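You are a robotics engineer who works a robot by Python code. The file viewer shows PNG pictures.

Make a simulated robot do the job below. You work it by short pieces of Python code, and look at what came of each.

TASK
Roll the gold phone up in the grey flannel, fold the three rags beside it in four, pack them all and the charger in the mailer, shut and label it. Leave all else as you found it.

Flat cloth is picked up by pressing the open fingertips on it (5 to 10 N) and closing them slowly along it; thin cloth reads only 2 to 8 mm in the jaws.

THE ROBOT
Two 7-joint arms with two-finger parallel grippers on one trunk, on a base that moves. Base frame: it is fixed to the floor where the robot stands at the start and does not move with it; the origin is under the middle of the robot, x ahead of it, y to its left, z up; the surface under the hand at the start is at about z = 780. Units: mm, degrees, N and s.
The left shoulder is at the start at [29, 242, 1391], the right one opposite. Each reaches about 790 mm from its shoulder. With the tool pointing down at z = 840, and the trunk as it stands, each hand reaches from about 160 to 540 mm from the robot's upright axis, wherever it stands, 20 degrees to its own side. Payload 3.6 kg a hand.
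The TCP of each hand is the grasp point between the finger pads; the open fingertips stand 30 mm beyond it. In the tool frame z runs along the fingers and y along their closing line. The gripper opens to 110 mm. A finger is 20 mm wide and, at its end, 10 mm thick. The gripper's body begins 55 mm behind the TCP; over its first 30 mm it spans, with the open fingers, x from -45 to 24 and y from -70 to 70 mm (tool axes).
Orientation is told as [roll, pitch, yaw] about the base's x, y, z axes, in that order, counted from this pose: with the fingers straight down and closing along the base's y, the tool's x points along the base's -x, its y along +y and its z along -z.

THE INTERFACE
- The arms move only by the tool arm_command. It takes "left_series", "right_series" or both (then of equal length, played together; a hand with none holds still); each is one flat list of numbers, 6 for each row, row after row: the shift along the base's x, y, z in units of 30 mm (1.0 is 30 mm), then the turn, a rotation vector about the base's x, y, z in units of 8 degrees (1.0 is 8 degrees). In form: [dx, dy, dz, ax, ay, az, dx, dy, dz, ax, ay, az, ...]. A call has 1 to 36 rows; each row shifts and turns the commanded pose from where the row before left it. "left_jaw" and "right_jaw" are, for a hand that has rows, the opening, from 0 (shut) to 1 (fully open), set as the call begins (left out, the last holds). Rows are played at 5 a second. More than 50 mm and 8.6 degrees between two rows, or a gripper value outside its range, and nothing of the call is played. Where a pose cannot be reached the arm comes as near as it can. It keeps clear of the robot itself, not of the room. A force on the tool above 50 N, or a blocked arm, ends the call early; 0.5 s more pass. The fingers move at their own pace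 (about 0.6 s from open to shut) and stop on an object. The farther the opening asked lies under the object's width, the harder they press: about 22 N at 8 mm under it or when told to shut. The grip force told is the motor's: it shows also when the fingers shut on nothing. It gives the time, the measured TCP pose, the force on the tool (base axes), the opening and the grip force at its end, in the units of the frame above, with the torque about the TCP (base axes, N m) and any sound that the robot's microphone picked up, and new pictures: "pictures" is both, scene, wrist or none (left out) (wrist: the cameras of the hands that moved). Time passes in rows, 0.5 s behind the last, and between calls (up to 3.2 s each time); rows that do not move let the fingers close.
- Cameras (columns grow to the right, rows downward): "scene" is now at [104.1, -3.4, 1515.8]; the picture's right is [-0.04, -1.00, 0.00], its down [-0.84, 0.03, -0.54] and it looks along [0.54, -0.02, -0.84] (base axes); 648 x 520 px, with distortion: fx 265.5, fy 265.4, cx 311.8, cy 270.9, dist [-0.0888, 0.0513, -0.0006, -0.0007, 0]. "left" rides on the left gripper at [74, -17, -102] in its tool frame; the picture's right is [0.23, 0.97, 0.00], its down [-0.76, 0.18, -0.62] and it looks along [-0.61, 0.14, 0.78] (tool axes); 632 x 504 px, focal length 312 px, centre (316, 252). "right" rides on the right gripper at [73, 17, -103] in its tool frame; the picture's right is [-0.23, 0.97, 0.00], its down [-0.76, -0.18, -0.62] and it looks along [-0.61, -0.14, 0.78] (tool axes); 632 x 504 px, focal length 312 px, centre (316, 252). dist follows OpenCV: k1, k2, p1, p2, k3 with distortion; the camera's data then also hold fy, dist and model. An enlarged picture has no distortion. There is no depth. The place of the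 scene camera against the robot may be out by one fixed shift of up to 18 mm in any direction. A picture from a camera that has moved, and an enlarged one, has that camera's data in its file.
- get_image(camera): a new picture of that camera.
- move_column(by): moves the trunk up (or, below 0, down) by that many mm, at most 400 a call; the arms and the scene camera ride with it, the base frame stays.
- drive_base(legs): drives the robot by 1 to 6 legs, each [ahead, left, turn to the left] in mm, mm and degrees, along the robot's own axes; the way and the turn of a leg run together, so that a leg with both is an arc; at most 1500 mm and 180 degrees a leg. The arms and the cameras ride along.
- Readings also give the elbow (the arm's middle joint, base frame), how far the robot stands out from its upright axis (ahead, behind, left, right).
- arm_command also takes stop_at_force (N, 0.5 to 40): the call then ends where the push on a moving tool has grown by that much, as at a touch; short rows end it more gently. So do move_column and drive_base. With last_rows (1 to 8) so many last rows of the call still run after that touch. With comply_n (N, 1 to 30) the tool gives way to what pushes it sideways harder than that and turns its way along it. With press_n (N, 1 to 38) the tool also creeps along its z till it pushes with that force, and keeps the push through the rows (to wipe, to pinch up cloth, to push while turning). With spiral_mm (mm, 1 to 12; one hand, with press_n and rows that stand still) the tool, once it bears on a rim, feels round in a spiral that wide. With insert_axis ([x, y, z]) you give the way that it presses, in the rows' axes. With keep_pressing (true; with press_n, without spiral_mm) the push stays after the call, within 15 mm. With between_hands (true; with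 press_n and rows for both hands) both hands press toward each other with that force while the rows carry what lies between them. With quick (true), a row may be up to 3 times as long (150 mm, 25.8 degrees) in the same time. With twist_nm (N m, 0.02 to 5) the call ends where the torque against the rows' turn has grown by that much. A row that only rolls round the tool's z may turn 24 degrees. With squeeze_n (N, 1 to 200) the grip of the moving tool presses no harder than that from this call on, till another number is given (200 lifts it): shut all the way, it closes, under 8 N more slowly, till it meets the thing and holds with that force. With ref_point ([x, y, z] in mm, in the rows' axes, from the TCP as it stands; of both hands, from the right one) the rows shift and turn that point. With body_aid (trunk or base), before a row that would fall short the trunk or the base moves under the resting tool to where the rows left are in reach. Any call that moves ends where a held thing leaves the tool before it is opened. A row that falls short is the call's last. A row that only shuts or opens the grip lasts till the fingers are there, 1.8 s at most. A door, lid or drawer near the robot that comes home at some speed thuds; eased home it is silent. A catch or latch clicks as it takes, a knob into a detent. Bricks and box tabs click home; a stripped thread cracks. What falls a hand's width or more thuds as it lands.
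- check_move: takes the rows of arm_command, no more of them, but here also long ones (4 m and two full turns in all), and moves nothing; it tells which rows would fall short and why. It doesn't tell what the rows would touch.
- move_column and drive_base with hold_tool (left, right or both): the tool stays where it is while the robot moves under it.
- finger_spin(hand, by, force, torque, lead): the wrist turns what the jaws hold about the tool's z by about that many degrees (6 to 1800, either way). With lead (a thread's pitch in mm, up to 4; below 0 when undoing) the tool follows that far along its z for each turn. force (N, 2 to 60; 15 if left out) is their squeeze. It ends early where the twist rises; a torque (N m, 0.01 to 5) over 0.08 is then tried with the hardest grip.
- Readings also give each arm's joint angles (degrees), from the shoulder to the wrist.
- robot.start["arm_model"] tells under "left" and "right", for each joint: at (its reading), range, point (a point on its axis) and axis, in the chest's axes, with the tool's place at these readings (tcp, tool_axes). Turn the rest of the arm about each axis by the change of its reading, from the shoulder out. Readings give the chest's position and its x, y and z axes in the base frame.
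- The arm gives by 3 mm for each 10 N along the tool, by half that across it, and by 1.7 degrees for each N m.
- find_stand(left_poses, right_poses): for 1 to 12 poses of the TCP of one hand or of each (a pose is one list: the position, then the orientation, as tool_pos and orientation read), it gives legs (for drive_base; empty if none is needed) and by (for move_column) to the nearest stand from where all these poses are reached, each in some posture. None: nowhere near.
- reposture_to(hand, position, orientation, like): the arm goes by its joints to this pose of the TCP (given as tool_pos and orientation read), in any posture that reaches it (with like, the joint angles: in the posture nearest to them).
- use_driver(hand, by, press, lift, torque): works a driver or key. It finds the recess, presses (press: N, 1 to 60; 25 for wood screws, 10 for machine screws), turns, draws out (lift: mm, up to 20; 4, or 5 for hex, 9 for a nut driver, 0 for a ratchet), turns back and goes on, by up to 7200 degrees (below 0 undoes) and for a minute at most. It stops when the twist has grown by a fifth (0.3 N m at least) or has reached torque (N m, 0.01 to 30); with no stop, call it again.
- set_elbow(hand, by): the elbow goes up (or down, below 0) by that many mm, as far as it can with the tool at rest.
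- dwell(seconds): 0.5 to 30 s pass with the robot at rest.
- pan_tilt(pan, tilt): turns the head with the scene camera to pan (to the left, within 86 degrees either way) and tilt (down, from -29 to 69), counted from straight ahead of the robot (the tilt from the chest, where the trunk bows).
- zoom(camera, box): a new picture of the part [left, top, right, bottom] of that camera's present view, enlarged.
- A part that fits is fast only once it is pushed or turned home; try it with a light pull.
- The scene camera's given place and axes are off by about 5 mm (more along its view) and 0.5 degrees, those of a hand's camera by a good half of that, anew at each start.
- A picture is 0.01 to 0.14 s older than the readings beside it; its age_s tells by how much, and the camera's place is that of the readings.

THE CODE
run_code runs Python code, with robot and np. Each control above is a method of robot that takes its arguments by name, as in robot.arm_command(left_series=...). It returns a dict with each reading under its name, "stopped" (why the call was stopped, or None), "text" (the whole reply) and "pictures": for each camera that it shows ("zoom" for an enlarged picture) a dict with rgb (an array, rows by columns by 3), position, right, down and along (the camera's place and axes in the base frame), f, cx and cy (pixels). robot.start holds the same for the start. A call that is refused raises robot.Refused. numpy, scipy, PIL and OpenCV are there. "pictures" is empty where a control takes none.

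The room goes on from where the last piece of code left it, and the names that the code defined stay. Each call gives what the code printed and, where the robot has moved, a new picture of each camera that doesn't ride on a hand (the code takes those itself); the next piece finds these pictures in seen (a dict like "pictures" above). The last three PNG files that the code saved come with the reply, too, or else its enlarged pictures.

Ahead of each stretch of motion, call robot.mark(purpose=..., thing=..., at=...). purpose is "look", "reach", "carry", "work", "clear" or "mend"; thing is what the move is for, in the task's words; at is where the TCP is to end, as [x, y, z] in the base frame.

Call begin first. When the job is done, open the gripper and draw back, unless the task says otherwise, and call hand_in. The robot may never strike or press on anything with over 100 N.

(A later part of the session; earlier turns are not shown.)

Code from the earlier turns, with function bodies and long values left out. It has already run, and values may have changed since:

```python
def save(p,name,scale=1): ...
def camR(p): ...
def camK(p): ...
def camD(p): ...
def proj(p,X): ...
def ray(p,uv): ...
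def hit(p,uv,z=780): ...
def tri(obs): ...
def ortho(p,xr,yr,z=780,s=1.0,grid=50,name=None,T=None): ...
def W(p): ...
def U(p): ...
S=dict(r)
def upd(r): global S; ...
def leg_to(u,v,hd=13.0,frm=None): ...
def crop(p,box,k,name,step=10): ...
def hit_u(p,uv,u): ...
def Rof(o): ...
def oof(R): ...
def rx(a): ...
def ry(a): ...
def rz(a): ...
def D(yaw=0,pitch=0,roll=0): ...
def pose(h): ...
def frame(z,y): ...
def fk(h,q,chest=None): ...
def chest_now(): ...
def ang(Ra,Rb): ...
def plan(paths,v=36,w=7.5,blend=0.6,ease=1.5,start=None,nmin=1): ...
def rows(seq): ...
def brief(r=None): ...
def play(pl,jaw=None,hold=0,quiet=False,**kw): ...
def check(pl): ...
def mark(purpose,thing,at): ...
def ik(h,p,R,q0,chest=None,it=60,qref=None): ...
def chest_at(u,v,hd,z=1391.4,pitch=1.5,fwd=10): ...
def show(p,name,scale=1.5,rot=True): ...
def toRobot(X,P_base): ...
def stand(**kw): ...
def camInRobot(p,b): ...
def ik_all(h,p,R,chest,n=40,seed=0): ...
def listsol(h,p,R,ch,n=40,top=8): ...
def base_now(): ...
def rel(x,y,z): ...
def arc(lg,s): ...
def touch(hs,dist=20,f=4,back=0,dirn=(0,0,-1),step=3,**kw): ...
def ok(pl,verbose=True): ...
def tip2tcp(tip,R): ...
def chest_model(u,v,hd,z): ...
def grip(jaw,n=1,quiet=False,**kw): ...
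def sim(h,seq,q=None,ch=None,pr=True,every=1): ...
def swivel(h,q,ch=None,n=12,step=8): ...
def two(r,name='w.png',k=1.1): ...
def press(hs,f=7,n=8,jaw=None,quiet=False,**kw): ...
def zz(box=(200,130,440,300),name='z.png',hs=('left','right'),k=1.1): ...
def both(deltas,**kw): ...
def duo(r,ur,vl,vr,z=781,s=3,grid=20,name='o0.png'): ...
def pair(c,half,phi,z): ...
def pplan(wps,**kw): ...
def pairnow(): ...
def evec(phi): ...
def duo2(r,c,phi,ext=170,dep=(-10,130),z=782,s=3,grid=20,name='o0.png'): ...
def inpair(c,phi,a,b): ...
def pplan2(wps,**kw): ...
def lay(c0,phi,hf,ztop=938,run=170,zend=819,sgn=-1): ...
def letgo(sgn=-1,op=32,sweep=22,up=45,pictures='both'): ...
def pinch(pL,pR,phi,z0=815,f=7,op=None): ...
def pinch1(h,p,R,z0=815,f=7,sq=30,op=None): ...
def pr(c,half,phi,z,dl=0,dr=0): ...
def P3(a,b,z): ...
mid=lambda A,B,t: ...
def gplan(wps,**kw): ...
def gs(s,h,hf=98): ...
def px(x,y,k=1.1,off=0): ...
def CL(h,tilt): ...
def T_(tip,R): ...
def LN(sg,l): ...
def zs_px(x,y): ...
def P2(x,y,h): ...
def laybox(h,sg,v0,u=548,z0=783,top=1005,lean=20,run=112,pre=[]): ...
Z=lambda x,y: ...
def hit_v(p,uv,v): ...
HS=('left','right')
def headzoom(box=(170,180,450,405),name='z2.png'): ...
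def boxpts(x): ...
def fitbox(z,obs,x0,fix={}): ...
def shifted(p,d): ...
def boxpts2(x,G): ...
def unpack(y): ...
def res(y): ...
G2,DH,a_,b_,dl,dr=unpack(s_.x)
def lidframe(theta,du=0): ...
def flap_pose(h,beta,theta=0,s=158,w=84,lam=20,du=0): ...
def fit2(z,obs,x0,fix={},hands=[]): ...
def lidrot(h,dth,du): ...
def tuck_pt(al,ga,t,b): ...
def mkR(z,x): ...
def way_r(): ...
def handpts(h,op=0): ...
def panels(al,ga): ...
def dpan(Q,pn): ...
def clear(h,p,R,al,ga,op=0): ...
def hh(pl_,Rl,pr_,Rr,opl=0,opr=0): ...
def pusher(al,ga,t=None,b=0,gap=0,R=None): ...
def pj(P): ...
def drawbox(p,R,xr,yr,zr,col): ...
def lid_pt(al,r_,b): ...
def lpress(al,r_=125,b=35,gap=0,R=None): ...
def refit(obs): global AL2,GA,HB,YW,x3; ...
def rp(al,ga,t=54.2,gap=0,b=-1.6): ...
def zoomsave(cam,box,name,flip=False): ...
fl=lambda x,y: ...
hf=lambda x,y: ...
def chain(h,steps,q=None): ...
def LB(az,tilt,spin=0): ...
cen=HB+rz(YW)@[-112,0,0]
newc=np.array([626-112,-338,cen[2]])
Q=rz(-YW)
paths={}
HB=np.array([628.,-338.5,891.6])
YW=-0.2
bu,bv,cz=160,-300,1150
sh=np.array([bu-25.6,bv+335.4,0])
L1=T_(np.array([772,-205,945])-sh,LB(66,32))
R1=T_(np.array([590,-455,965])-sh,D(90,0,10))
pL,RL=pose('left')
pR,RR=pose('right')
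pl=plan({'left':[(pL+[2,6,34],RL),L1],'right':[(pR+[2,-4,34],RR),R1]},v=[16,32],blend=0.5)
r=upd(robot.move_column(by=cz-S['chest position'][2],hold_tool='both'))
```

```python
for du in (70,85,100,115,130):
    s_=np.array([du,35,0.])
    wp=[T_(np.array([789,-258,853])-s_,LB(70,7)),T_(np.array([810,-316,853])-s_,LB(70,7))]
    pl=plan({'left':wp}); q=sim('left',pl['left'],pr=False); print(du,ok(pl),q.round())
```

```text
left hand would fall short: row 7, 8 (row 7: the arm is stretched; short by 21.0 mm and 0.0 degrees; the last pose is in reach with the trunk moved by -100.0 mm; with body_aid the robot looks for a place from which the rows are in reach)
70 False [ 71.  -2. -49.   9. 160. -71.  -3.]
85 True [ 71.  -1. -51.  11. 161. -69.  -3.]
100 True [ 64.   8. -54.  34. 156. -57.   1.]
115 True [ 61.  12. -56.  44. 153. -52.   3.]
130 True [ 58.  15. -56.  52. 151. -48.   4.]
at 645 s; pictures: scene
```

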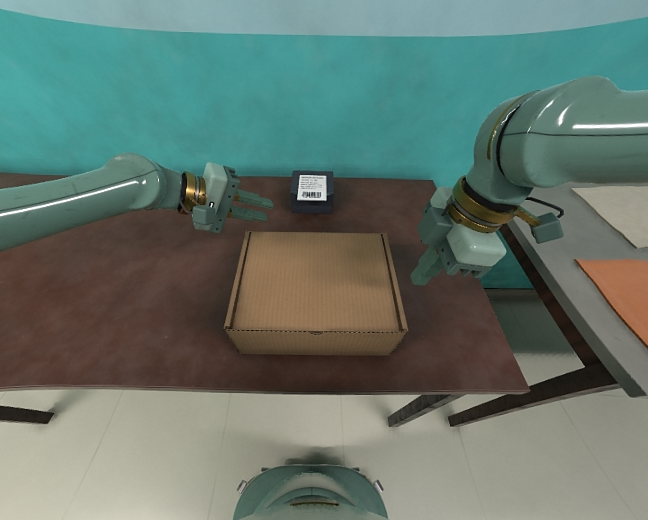

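```python
r=upd(robot.drive_base(legs=[leg_to(141,-300)])); brief(r)
RG=LB(70,7); TG=np.array([809.5,-316,853.])
if not r['stopped']:
    pre=T_(TG-RG[:,2]*62*np.array([1,1,0]),RG)
    pl=plan({'left':[pre]},v=24)
    print([clear('left',p_,R_,0,90,20) for p_,R_ in pl['left'][1::2]])
    if ok(pl):
        mark('reach','label',T_(TG,RG)[0])
        r=play(pl,pictures='wrist'); two(r,k=2); zh=zoomsave('scene',(250,160,380,264),'z2.png')
```

```text
t=647.9 stop=None base=[ 144.6 -291.8],0.1 chest=[ 207.2 -296.2 1151.5]
 l: p=[ 740.  -182.7  957.3] o=[-57.9   0.2  23.8] F=[ 0.3 -0.2  0.2] T=[0.02, 0.01, -0.01] open=20.0 g=0.1 q=[89, 46, -89, 92, 125, -36, 58] el=[ 458.  152. 1101.]
 r: p=[ 569.  -459.9  992.2] o=[  0.2 -10.   90.1] F=[0.  0.  0.4] T=[-0.0, -0.01, 0.01] open=0.0 g=17.4 q=[116, 49, -102, 121, 129, -90, 6] el=[ 446. -754. 1202.]
 stops so far: 2, the hardest at 51 N
['fing 105 sL | body 95 sL', 'fing 103 sL | body 61 sL', 'fing 112 sL | body 27 sL', 'fing 120 sL | body 32 sL']
t=649.6 stop=None base=[ 144.3 -291.9],0.1 chest=[ 206.7 -296.5 1151.4]
 l: p=[ 777.6 -230.4  856.5] o=[-83.    0.   19.8] F=[ 0.6 -0.   0.1] T=[0.02, 0.01, -0.05] open=20.0 g=0.1 q=[54, 21, -47, 56, 146, -56, 10] el=[445.  35. 943.]
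 r: p=[ 568.6 -460.2  992.4] o=[  0.2 -10.   90.1] F=[0.  0.1 0.1] T=[-0.0, -0.02, 0.01] open=0.0 g=17.4 q=[116, 49, -102, 121, 129, -90, 6] el=[ 446. -755. 1203.]
 left joints allow a turn about the tool's z of: [200.0, -170.0] | stops so far: 2, the hardest at 51 N
at 650 s; pictures: scene, w.png, z2.png
```

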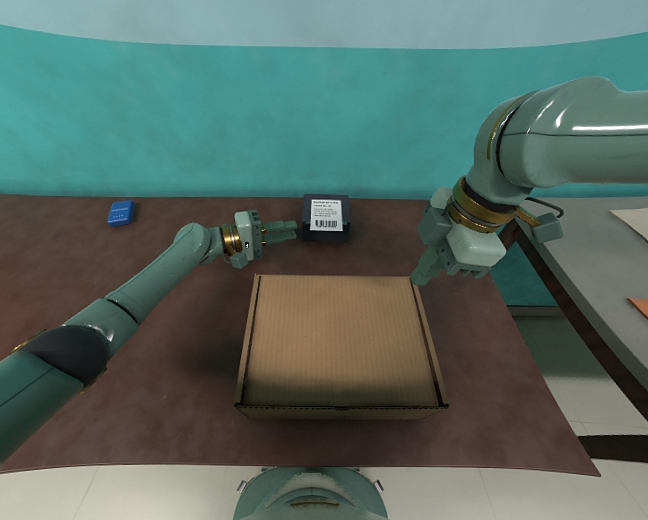

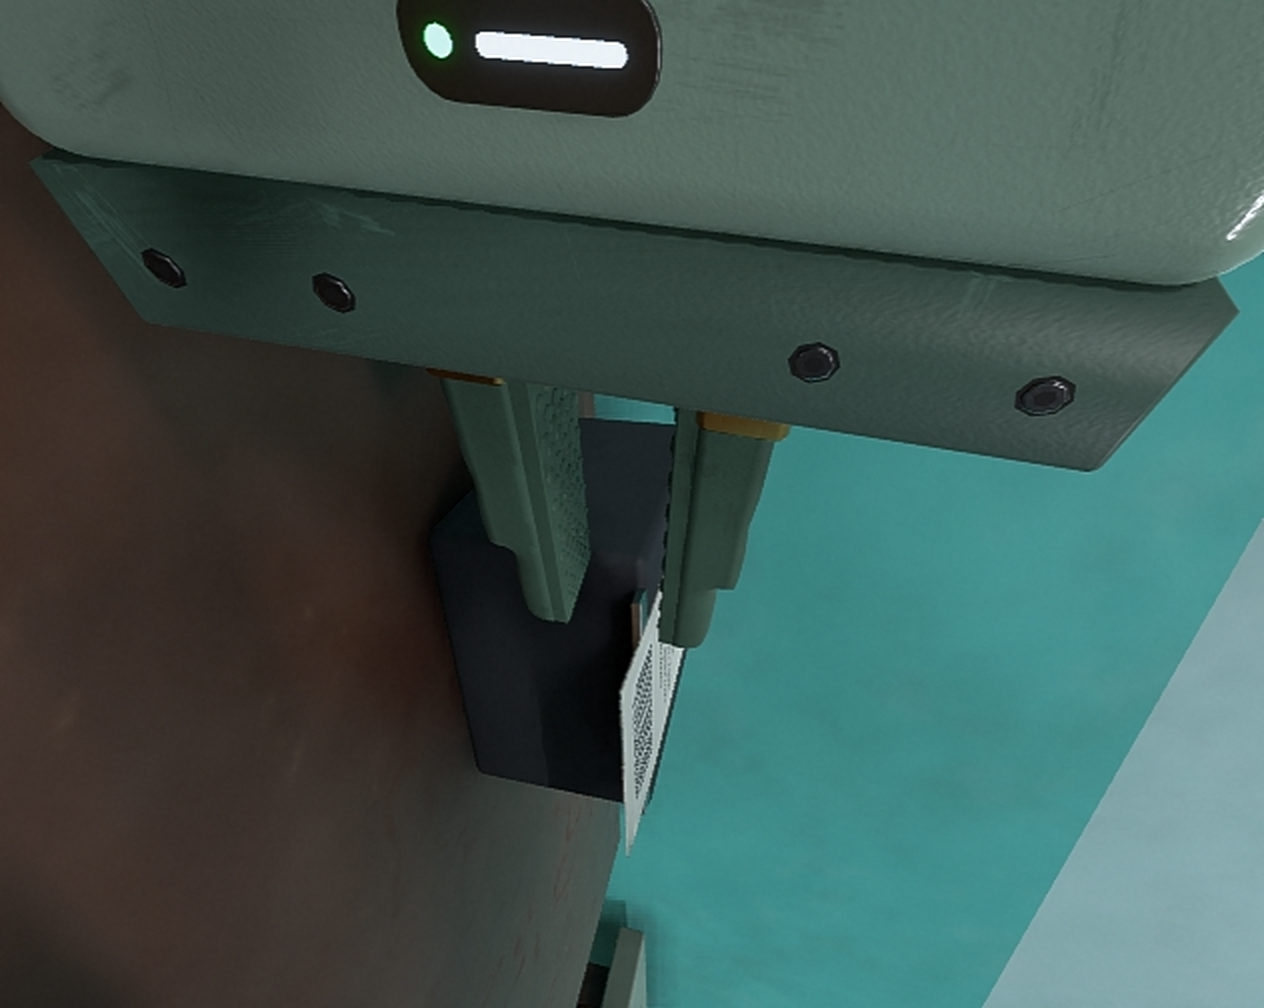

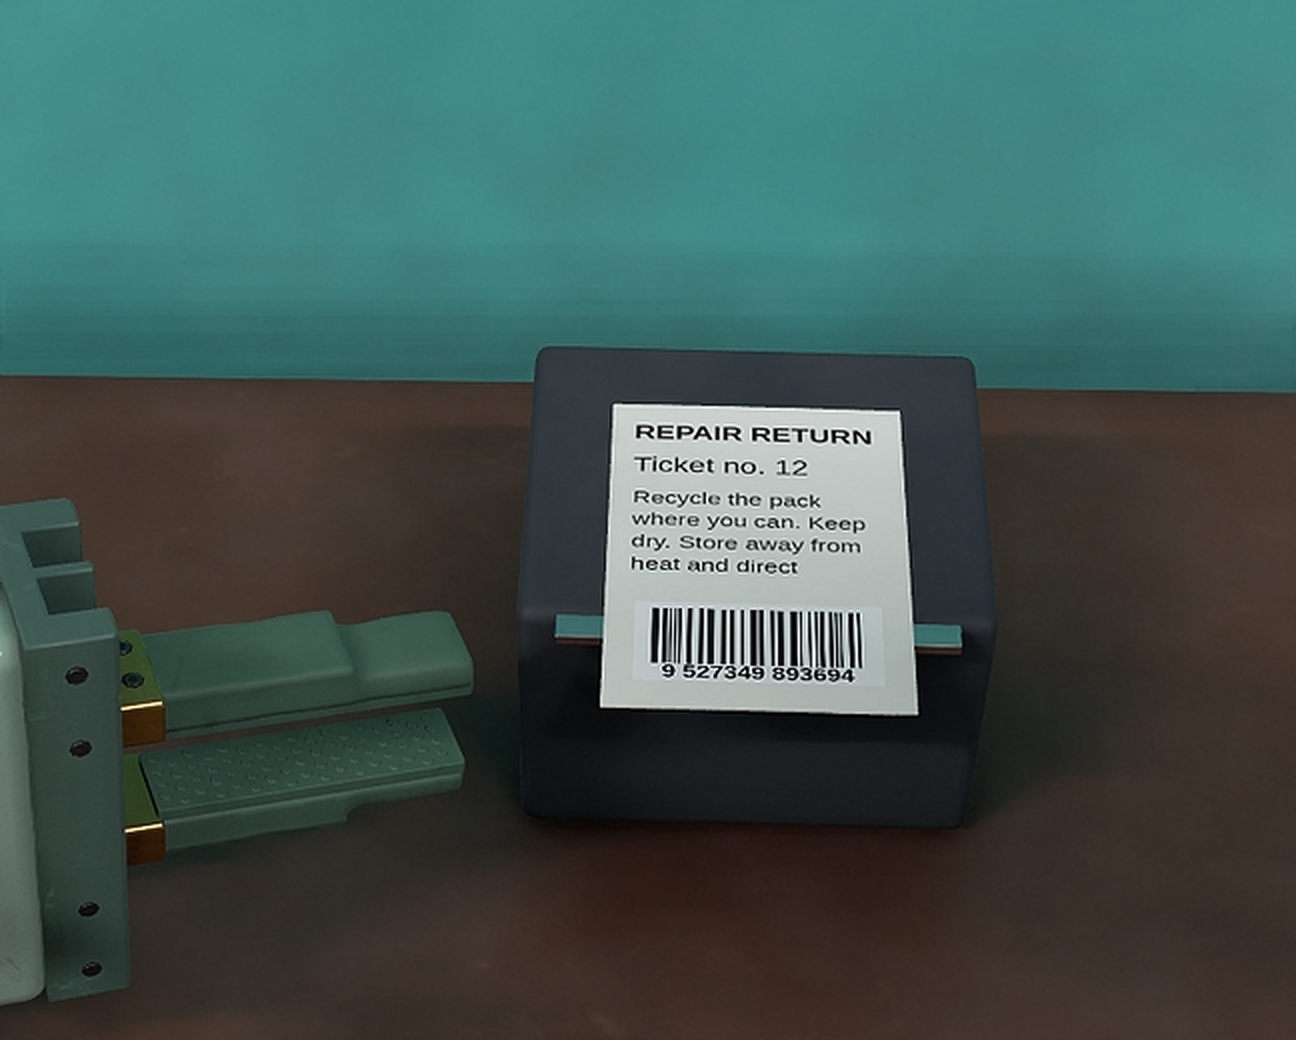

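```python
lc=r['pictures']['left']; hh_=shifted(zh,DH)
O={'nearL':[(lc,fl(620,693)),(hh_,hf(600,707))],'nearR':[(lc,fl(628,856)),(hh_,hf(919,715))],'barL':[(lc,fl(641,602)),(hh_,hf(555,638))],
   'upper':[(lc,fl(662,642)),(hh_,hf(473,695))],'lower':[(lc,fl(569,623)),(hh_,hf(465,760))]}
pL,RL=pose('left')
for k,o in O.items():
    X,e=tri(o); X=U(X); print(k,X,e,'tool',(RL.T@(X-pL)).round(1))
for k,c in (('upper',[10,-10,30]),('lower',[10,10,30]),('x',[10,-10,33])):
    Pm=pL+RL@np.array(c,float); a=proj(lc,W(Pm[None]))[0]; print(k,Pm.round(1),((631-a[0])*2+.5).round(),((503-a[1])*2+.5).round(),(proj(hh_,W(Pm[None]))[0]*2).round())
```

```text
nearL [ 793.3 -294.9  850. ] [3.2, 3.2] tool [ 7.1 -1.6 66.3]
nearR [ 791.4 -371.5  849.5] [2.6, 2.6] tool [ 34.8  -9.8 137.2]
barL [ 819.2 -283.9  849.5] [2.8, 2.8] tool [-21.1  -0.9  64.8]
upper [ 784.  -265.1  863.5] [2.6, 2.6] tool [  5.7 -11.2  33.7]
lower [ 783.3 -262.3  841.7] [3.4, 3.4] tool [ 5.4 10.8 33.5]
upper [ 778.7 -263.   862.8] 663.0 643.0 [468. 722.]
lower [ 777.9 -260.7  842.9] 578.0 625.0 [462. 785.]
x [ 779.7 -265.8  862.4] 662.0 649.0 [480. 720.]
at 650 s; pictures: none, as the robot has not moved
```

```python
Pu=W(pL+RL@np.array([10,-10.5,31.])); Pl=W(pL+RL@np.array([10,10.5,31.]))
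ds=[]
for P_,uv in ((Pu,hf(473,695)),(Pl,hf(465,760))):
    d=ray(hh_,uv)[0]; v_=P_-hh_['position']; ds.append(v_-d*(v_@d))
dd=np.mean(ds,0); print(U(dd))
h2=dict(hh_); h2['position']=np.array(hh_['position'])+dd
Mx={}
for k,o in O.items():
    X,e=tri([o[0],(h2,o[1][1])]); X=U(X); Mx[k]=X; print(k,X,e,'tool',(RL.T@(X-pL)).round(1))
print([U(c) for c in hit(h2,np.array([hf(600,707),hf(919,715),hf(612,404),hf(901,409),hf(555,638),hf(961,648)]),Mx['nearL'][2])])
```

```text
[-4.2 -0.1 -4.4]
nearL [ 789.7 -293.9  848.6] [0.3, 0.3] tool [10.1  0.1 64.3]
nearR [ 788.5 -370.7  847.7] [0.3, 0.3] tool [ 37.3  -7.8 135.7]
barL [ 814.8 -282.7  848.4] [0.1, 0.1] tool [-17.3   0.5  62.3]
upper [ 780.  -264.   862.2] [0.2, 0.2] tool [ 9.1 -9.6 31.5]
lower [ 779.5 -261.4  840.6] [0.5, 0.5] tool [ 8.7 12.2 31.6]
[array([ 790.1, -293.8,  848.6]), array([ 787.1, -370.6,  848.6]), array([ 907.8, -296.9,  848.6]), array([ 905.4, -374.6,  848.6]), array([ 814.7, -282.7,  848.6]), array([ 810.9, -382.7,  848.6])]
at 650 s; pictures: none, as the robot has not moved
```

```python
TG=np.array([799.,-316,848.]); RG=LB(72,7)
tip=pL+30*RL[:,2]
pl=plan({'left':[T_(TG-RG[:,2]*34*np.array([1,1,0]),RG),T_(TG,RG)]},v=[12,9],blend=0.4)
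print([ (p_+30*R_[:,2]).round(1).tolist() for p_,R_ in pl['left']]); print(clear('left',*pl['left'][-1],0,90,20))
if ok(pl):
    r=play(pl,stop_at_force=4,pictures='wrist'); two(r,k=2); zh=zoomsave('scene',(250,160,380,264),'z2.png')
```

```text
[[787.7, -258.4, 852.8], [787.8, -261.8, 852.2], [788.1, -271.5, 850.4], [788.7, -282.2, 848.5], [790.8, -290.8, 848.0], [793.4, -298.7, 848.0], [796.0, -306.6, 848.0], [798.2, -313.6, 848.0], [799.0, -316.0, 848.0]]
fing 135 lid | body 34 lid
t=653.2 stop=None base=[ 144.3 -291.9],0.1 chest=[ 206.6 -296.5 1151.8]
 l: p=[ 790.4 -286.5  851.7] o=[-83.    0.1  18.3] F=[0.8 0.  0. ] T=[0.03, 0.0, -0.09] open=20.0 g=0.0 q=[56, 10, -44, 45, 141, -58, 9] el=[464. -21. 948.]
 r: p=[ 568.6 -460.2  992.3] o=[  0.2 -10.   90.1] F=[0.1 0.3 0.2] T=[-0.04, 0.02, 0.01] open=0.0 g=17.3 q=[116, 49, -102, 121, 129, -90, 6] el=[ 446. -755. 1203.]
 left joints allow a turn about the tool's z of: [190.0, -170.0] | stops so far: 2, the hardest at 51 N
at 653 s; pictures: scene, w.png, z2.png
```

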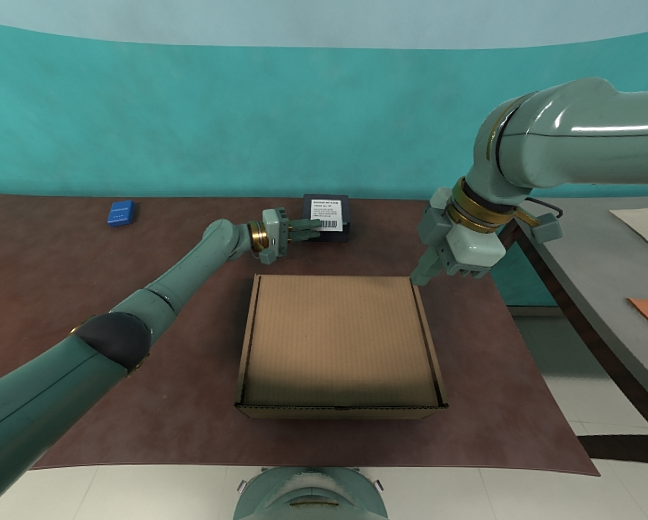

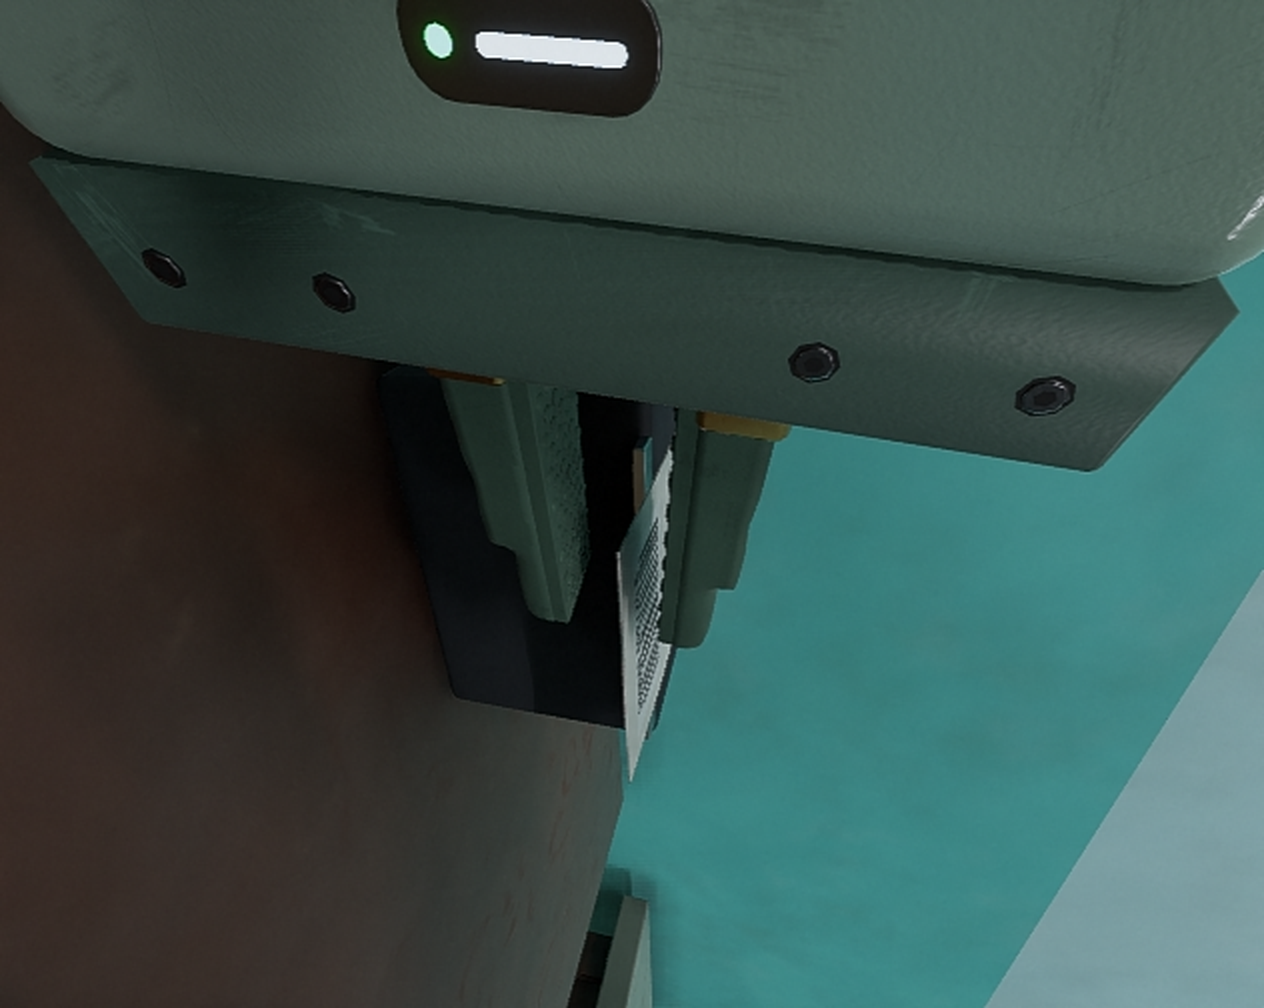

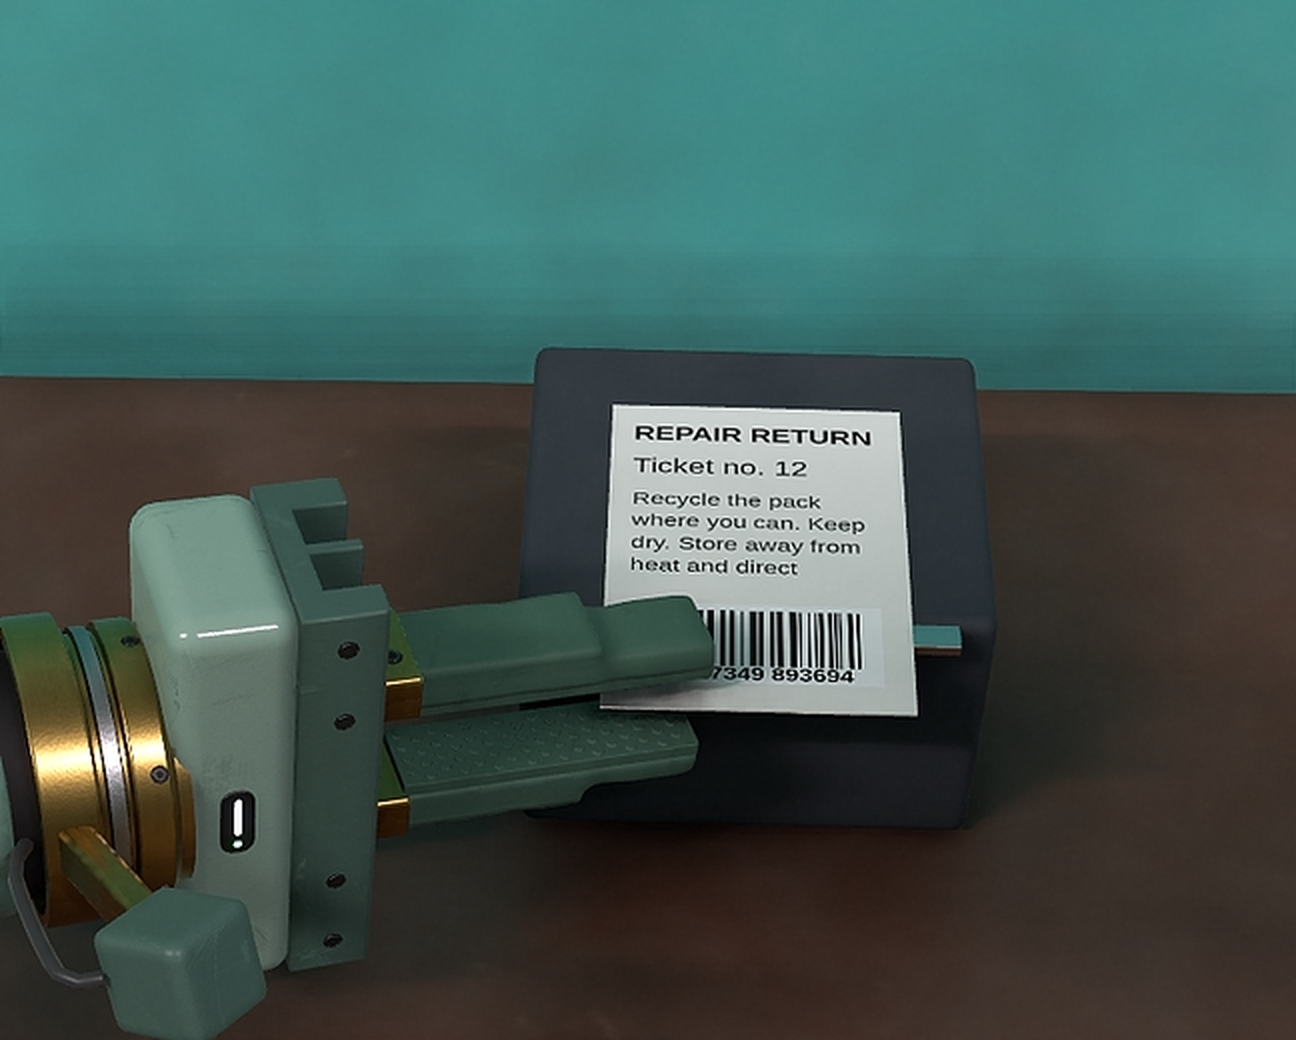

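```python
grip({'left':0},n=1)
pL,RL=pose('left')
mark('work','label',pL+[0,0,22])
pl=plan({'left':[(pL+[1.5,0,22],RL)]},v=5)
r=play(pl,stop_at_force=6,pictures='wrist'); two(r,k=2); zh=zoomsave('scene',(250,160,380,264),'z2.png')
```

```text
t=653.7 stop=None base=[ 144.3 -291.9],0.1 chest=[ 206.1 -296.1 1151.9]
 l: p=[ 790.3 -287.1  856.2] o=[-83.7  -0.2  18.3] F=[ 0.6 -0.9  7.8] T=[-0.26, -0.28, 0.14] open=0.4 g=21.5 q=[56, 10, -43, 46, 141, -58, 8] el=[464. -21. 948.]
 r: p=[ 568.  -460.2  992.5] o=[  0.2 -10.   90.1] F=[0.1 0.3 0. ] T=[-0.05, 0.01, 0.0] open=0.0 g=16.8 q=[116, 49, -102, 121, 128, -90, 6] el=[ 446. -755. 1203.]
 left_mean force: [1.0, 0.19, 4.77] | right_mean force: [0.05, 0.32, 0.22] | left joints allow a turn about the tool's z of: [190.0, -170.0] | stops so far: 2, the hardest at 51 N
t=655.3 stop=None base=[ 144.3 -291.9],0.1 chest=[ 206.6 -296.3 1151.7]
 l: p=[ 791.5 -286.4  873.6] o=[-82.9   0.1  18.3] F=[ 0.6 -0.4 -0.1] T=[0.0, 0.0, -0.06] open=0.4 g=22.2 q=[57, 12, -45, 51, 139, -56, 13] el=[465.  -9. 951.]
 r: p=[ 568.5 -460.4  992.3] o=[  0.2 -10.   90.1] F=[-0.1  0.2  0.1] T=[-0.02, 0.0, 0.0] open=0.0 g=17.3 q=[116, 49, -102, 121, 129, -90, 6] el=[ 446. -755. 1203.]
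 left joints allow a turn about the tool's z of: [190.0, -170.0] | stops so far: 2, the hardest at 51 N
at 655 s; pictures: scene, w.png, z2.png
```

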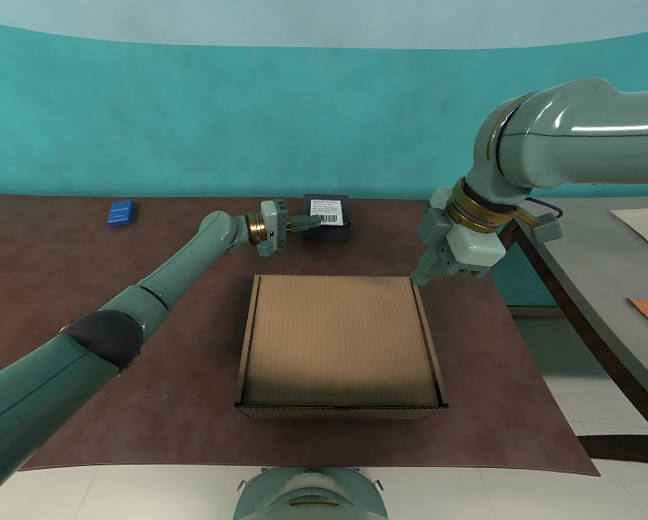

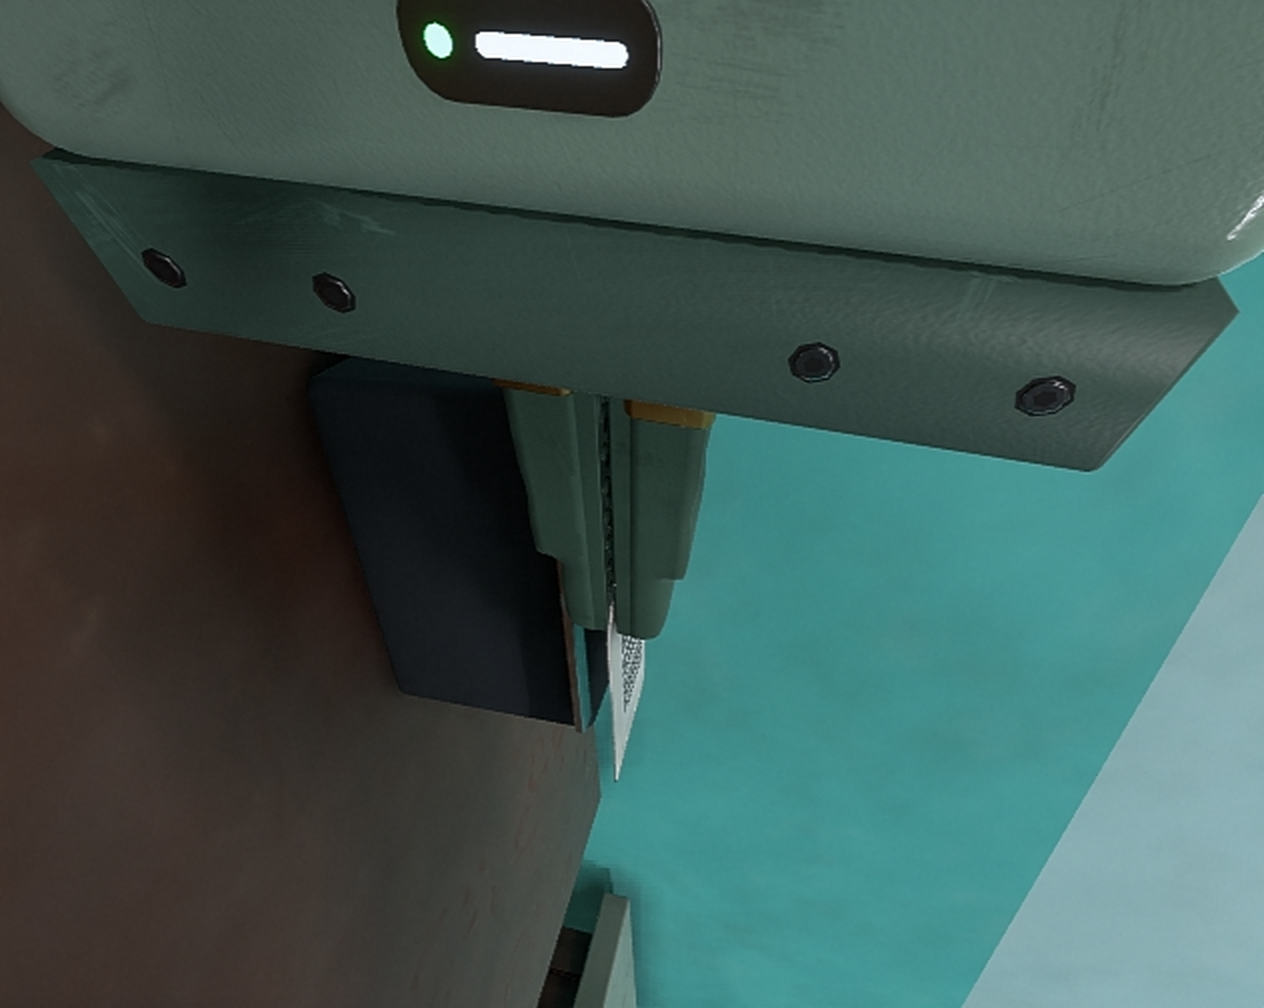

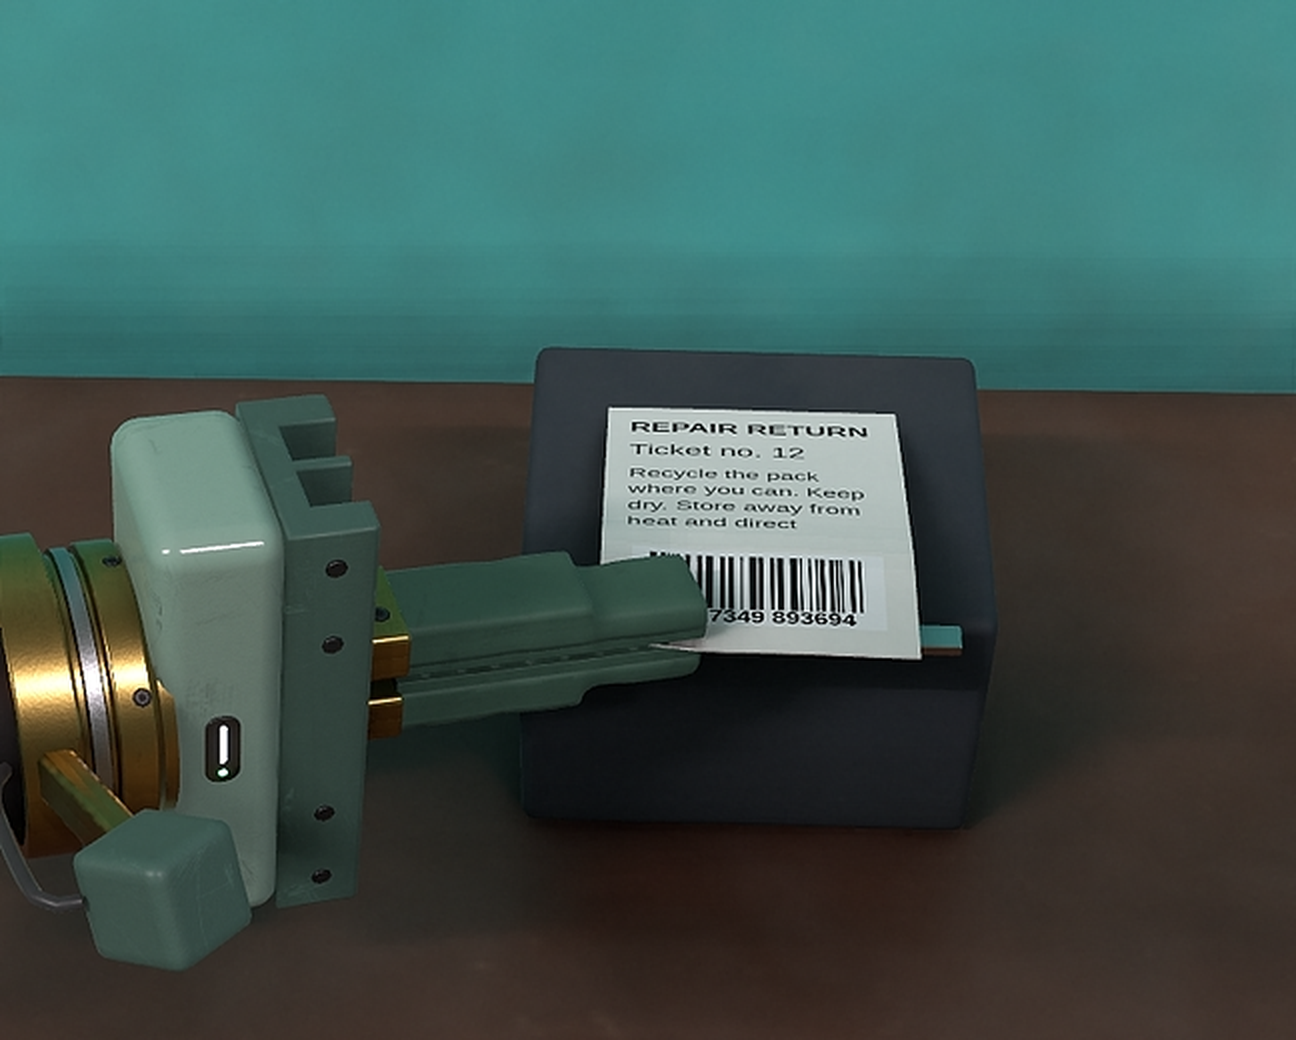

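```python
pL,RL=pose('left')
pl=plan({'left':[(pL+[2,0,30],RL)]},v=5)
r=play(pl,stop_at_force=4,pictures='wrist'); two(r,k=2); zh=zoomsave('scene',(250,150,380,254),'z2.png')
```

```text
t=657.3 stop=None base=[ 144.3 -291.9],0.1 chest=[ 206.6 -296.2 1151.8]
 l: p=[ 793.3 -286.7  904.6] o=[-83.    0.2  18.3] F=[0.8 0.  0. ] T=[0.0, 0.02, -0.1] open=0.4 g=21.7 q=[58, 15, -46, 57, 137, -53, 19] el=[468.   4. 958.]
 r: p=[ 568.3 -460.2  992.4] o=[  0.2 -10.   90.1] F=[-0.2  0.1 -0.1] T=[-0.02, -0.01, 0.0] open=0.0 g=17.3 q=[116, 49, -102, 121, 129, -90, 6] el=[ 446. -755. 1203.]
 left joints allow a turn about the tool's z of: [200.0, -170.0] | stops so far: 2, the hardest at 51 N
at 657 s; pictures: scene, w.png, z2.png
```

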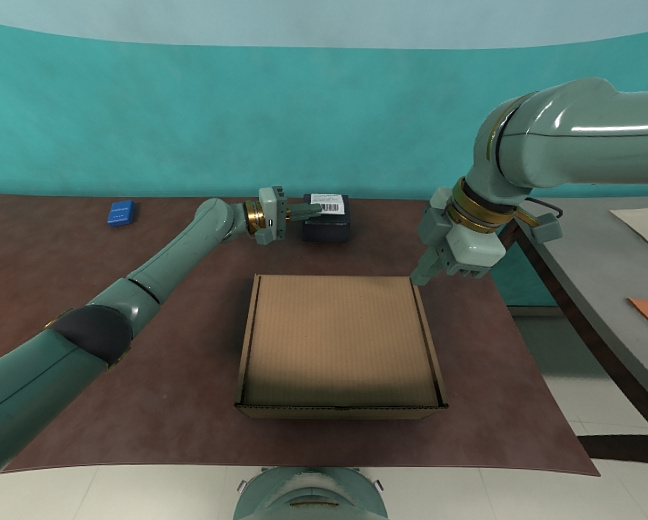

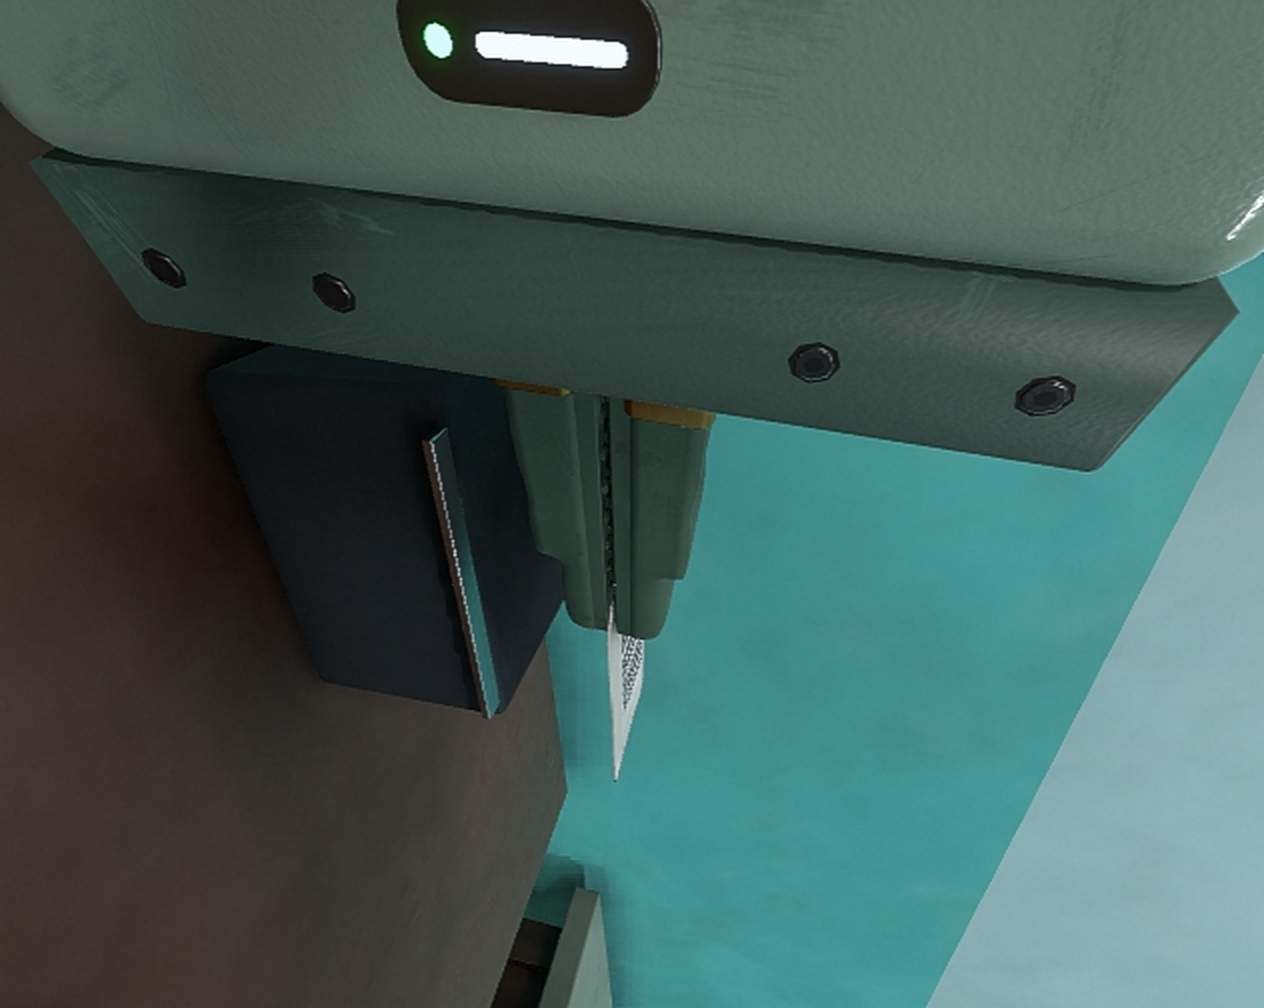

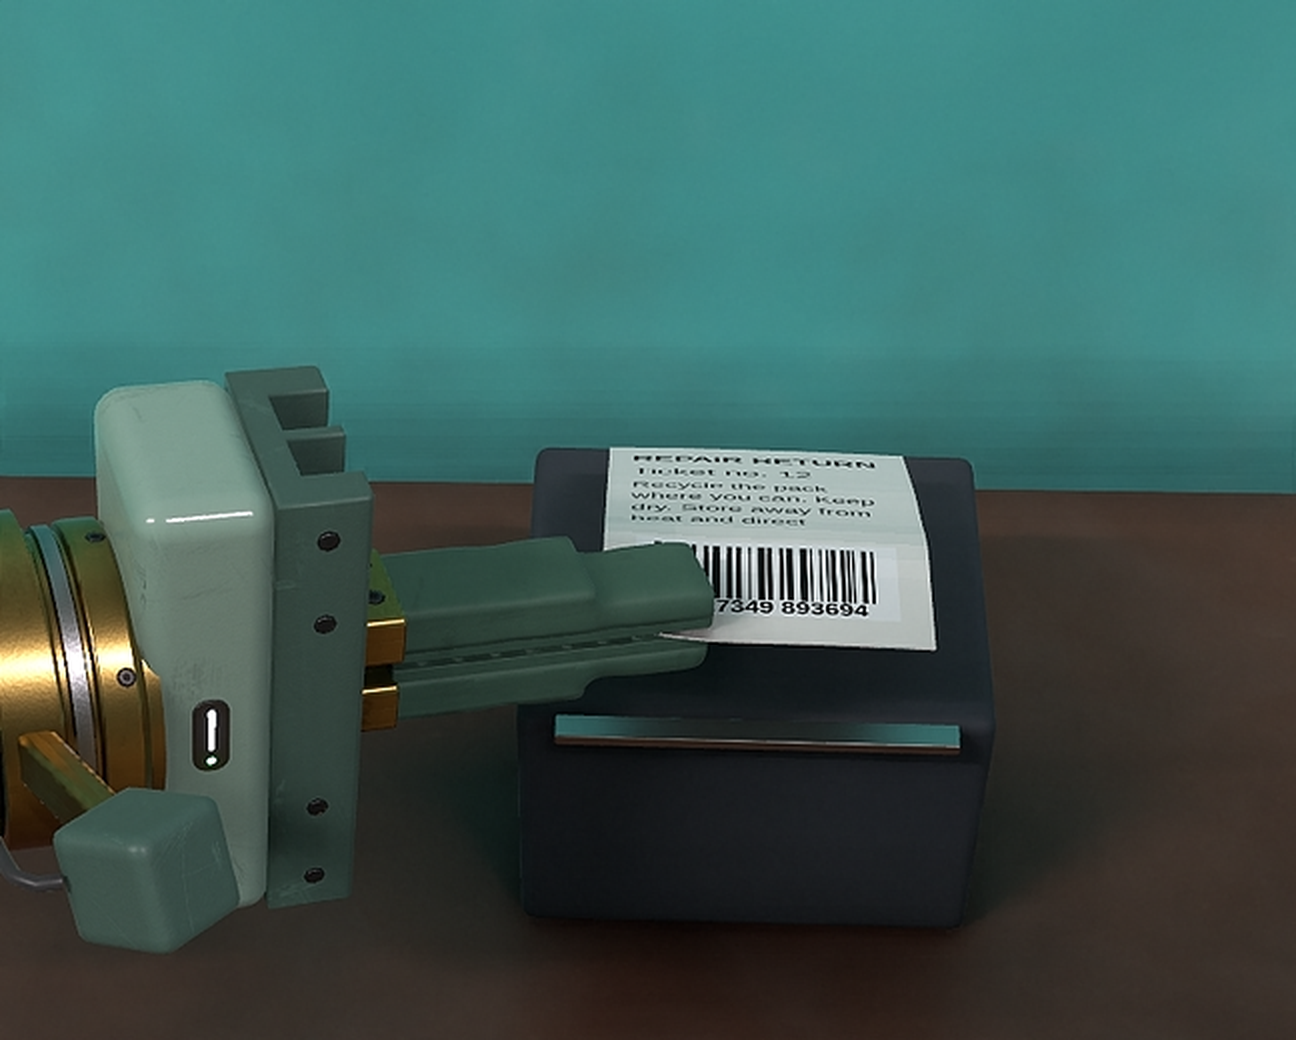

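```python
RG=LB(72,7)
w=T_([785,-285,962],RG)
pl=plan({'left':[w]},v=16)
if ok(pl):
    mark('carry','label',T_([468,-255,913],RG)[0])
    r=play(pl,quiet=True)
    r=upd(robot.drive_base(legs=[leg_to(26,-300)])); brief(r)
    zh=zoomsave('scene',(190,150,450,358),'z2.png')
    r={'pictures':{h:robot.get_image(camera=h)['pictures'][h] for h in HS}}; two(r,k=1.3)
```

```text
t=660.8 stop=None base=[  24.8 -305.7],-0.4 chest=[  92.1 -303.6 1150.9]
 l: p=[ 661.6 -266.7  965. ] o=[-83.2  -0.2  17.7] F=[ 1.  -0.  -0.2] T=[0.0, 0.0, -0.11] open=0.4 g=21.7 q=[61, 26, -50, 73, 136, -48, 29] el=[349.  51. 977.]
 r: p=[ 452.9 -469.1  992.1] o=[  0.3 -10.   89.8] F=[ 0.4  0.2 -0.1] T=[-0.03, 0.04, 0.02] open=0.0 g=17.2 q=[116, 49, -102, 121, 129, -90, 6] el=[ 328. -762. 1202.]
 stops so far: 2, the hardest at 51 N
at 661 s; pictures: scene, z2.png, w.png
```

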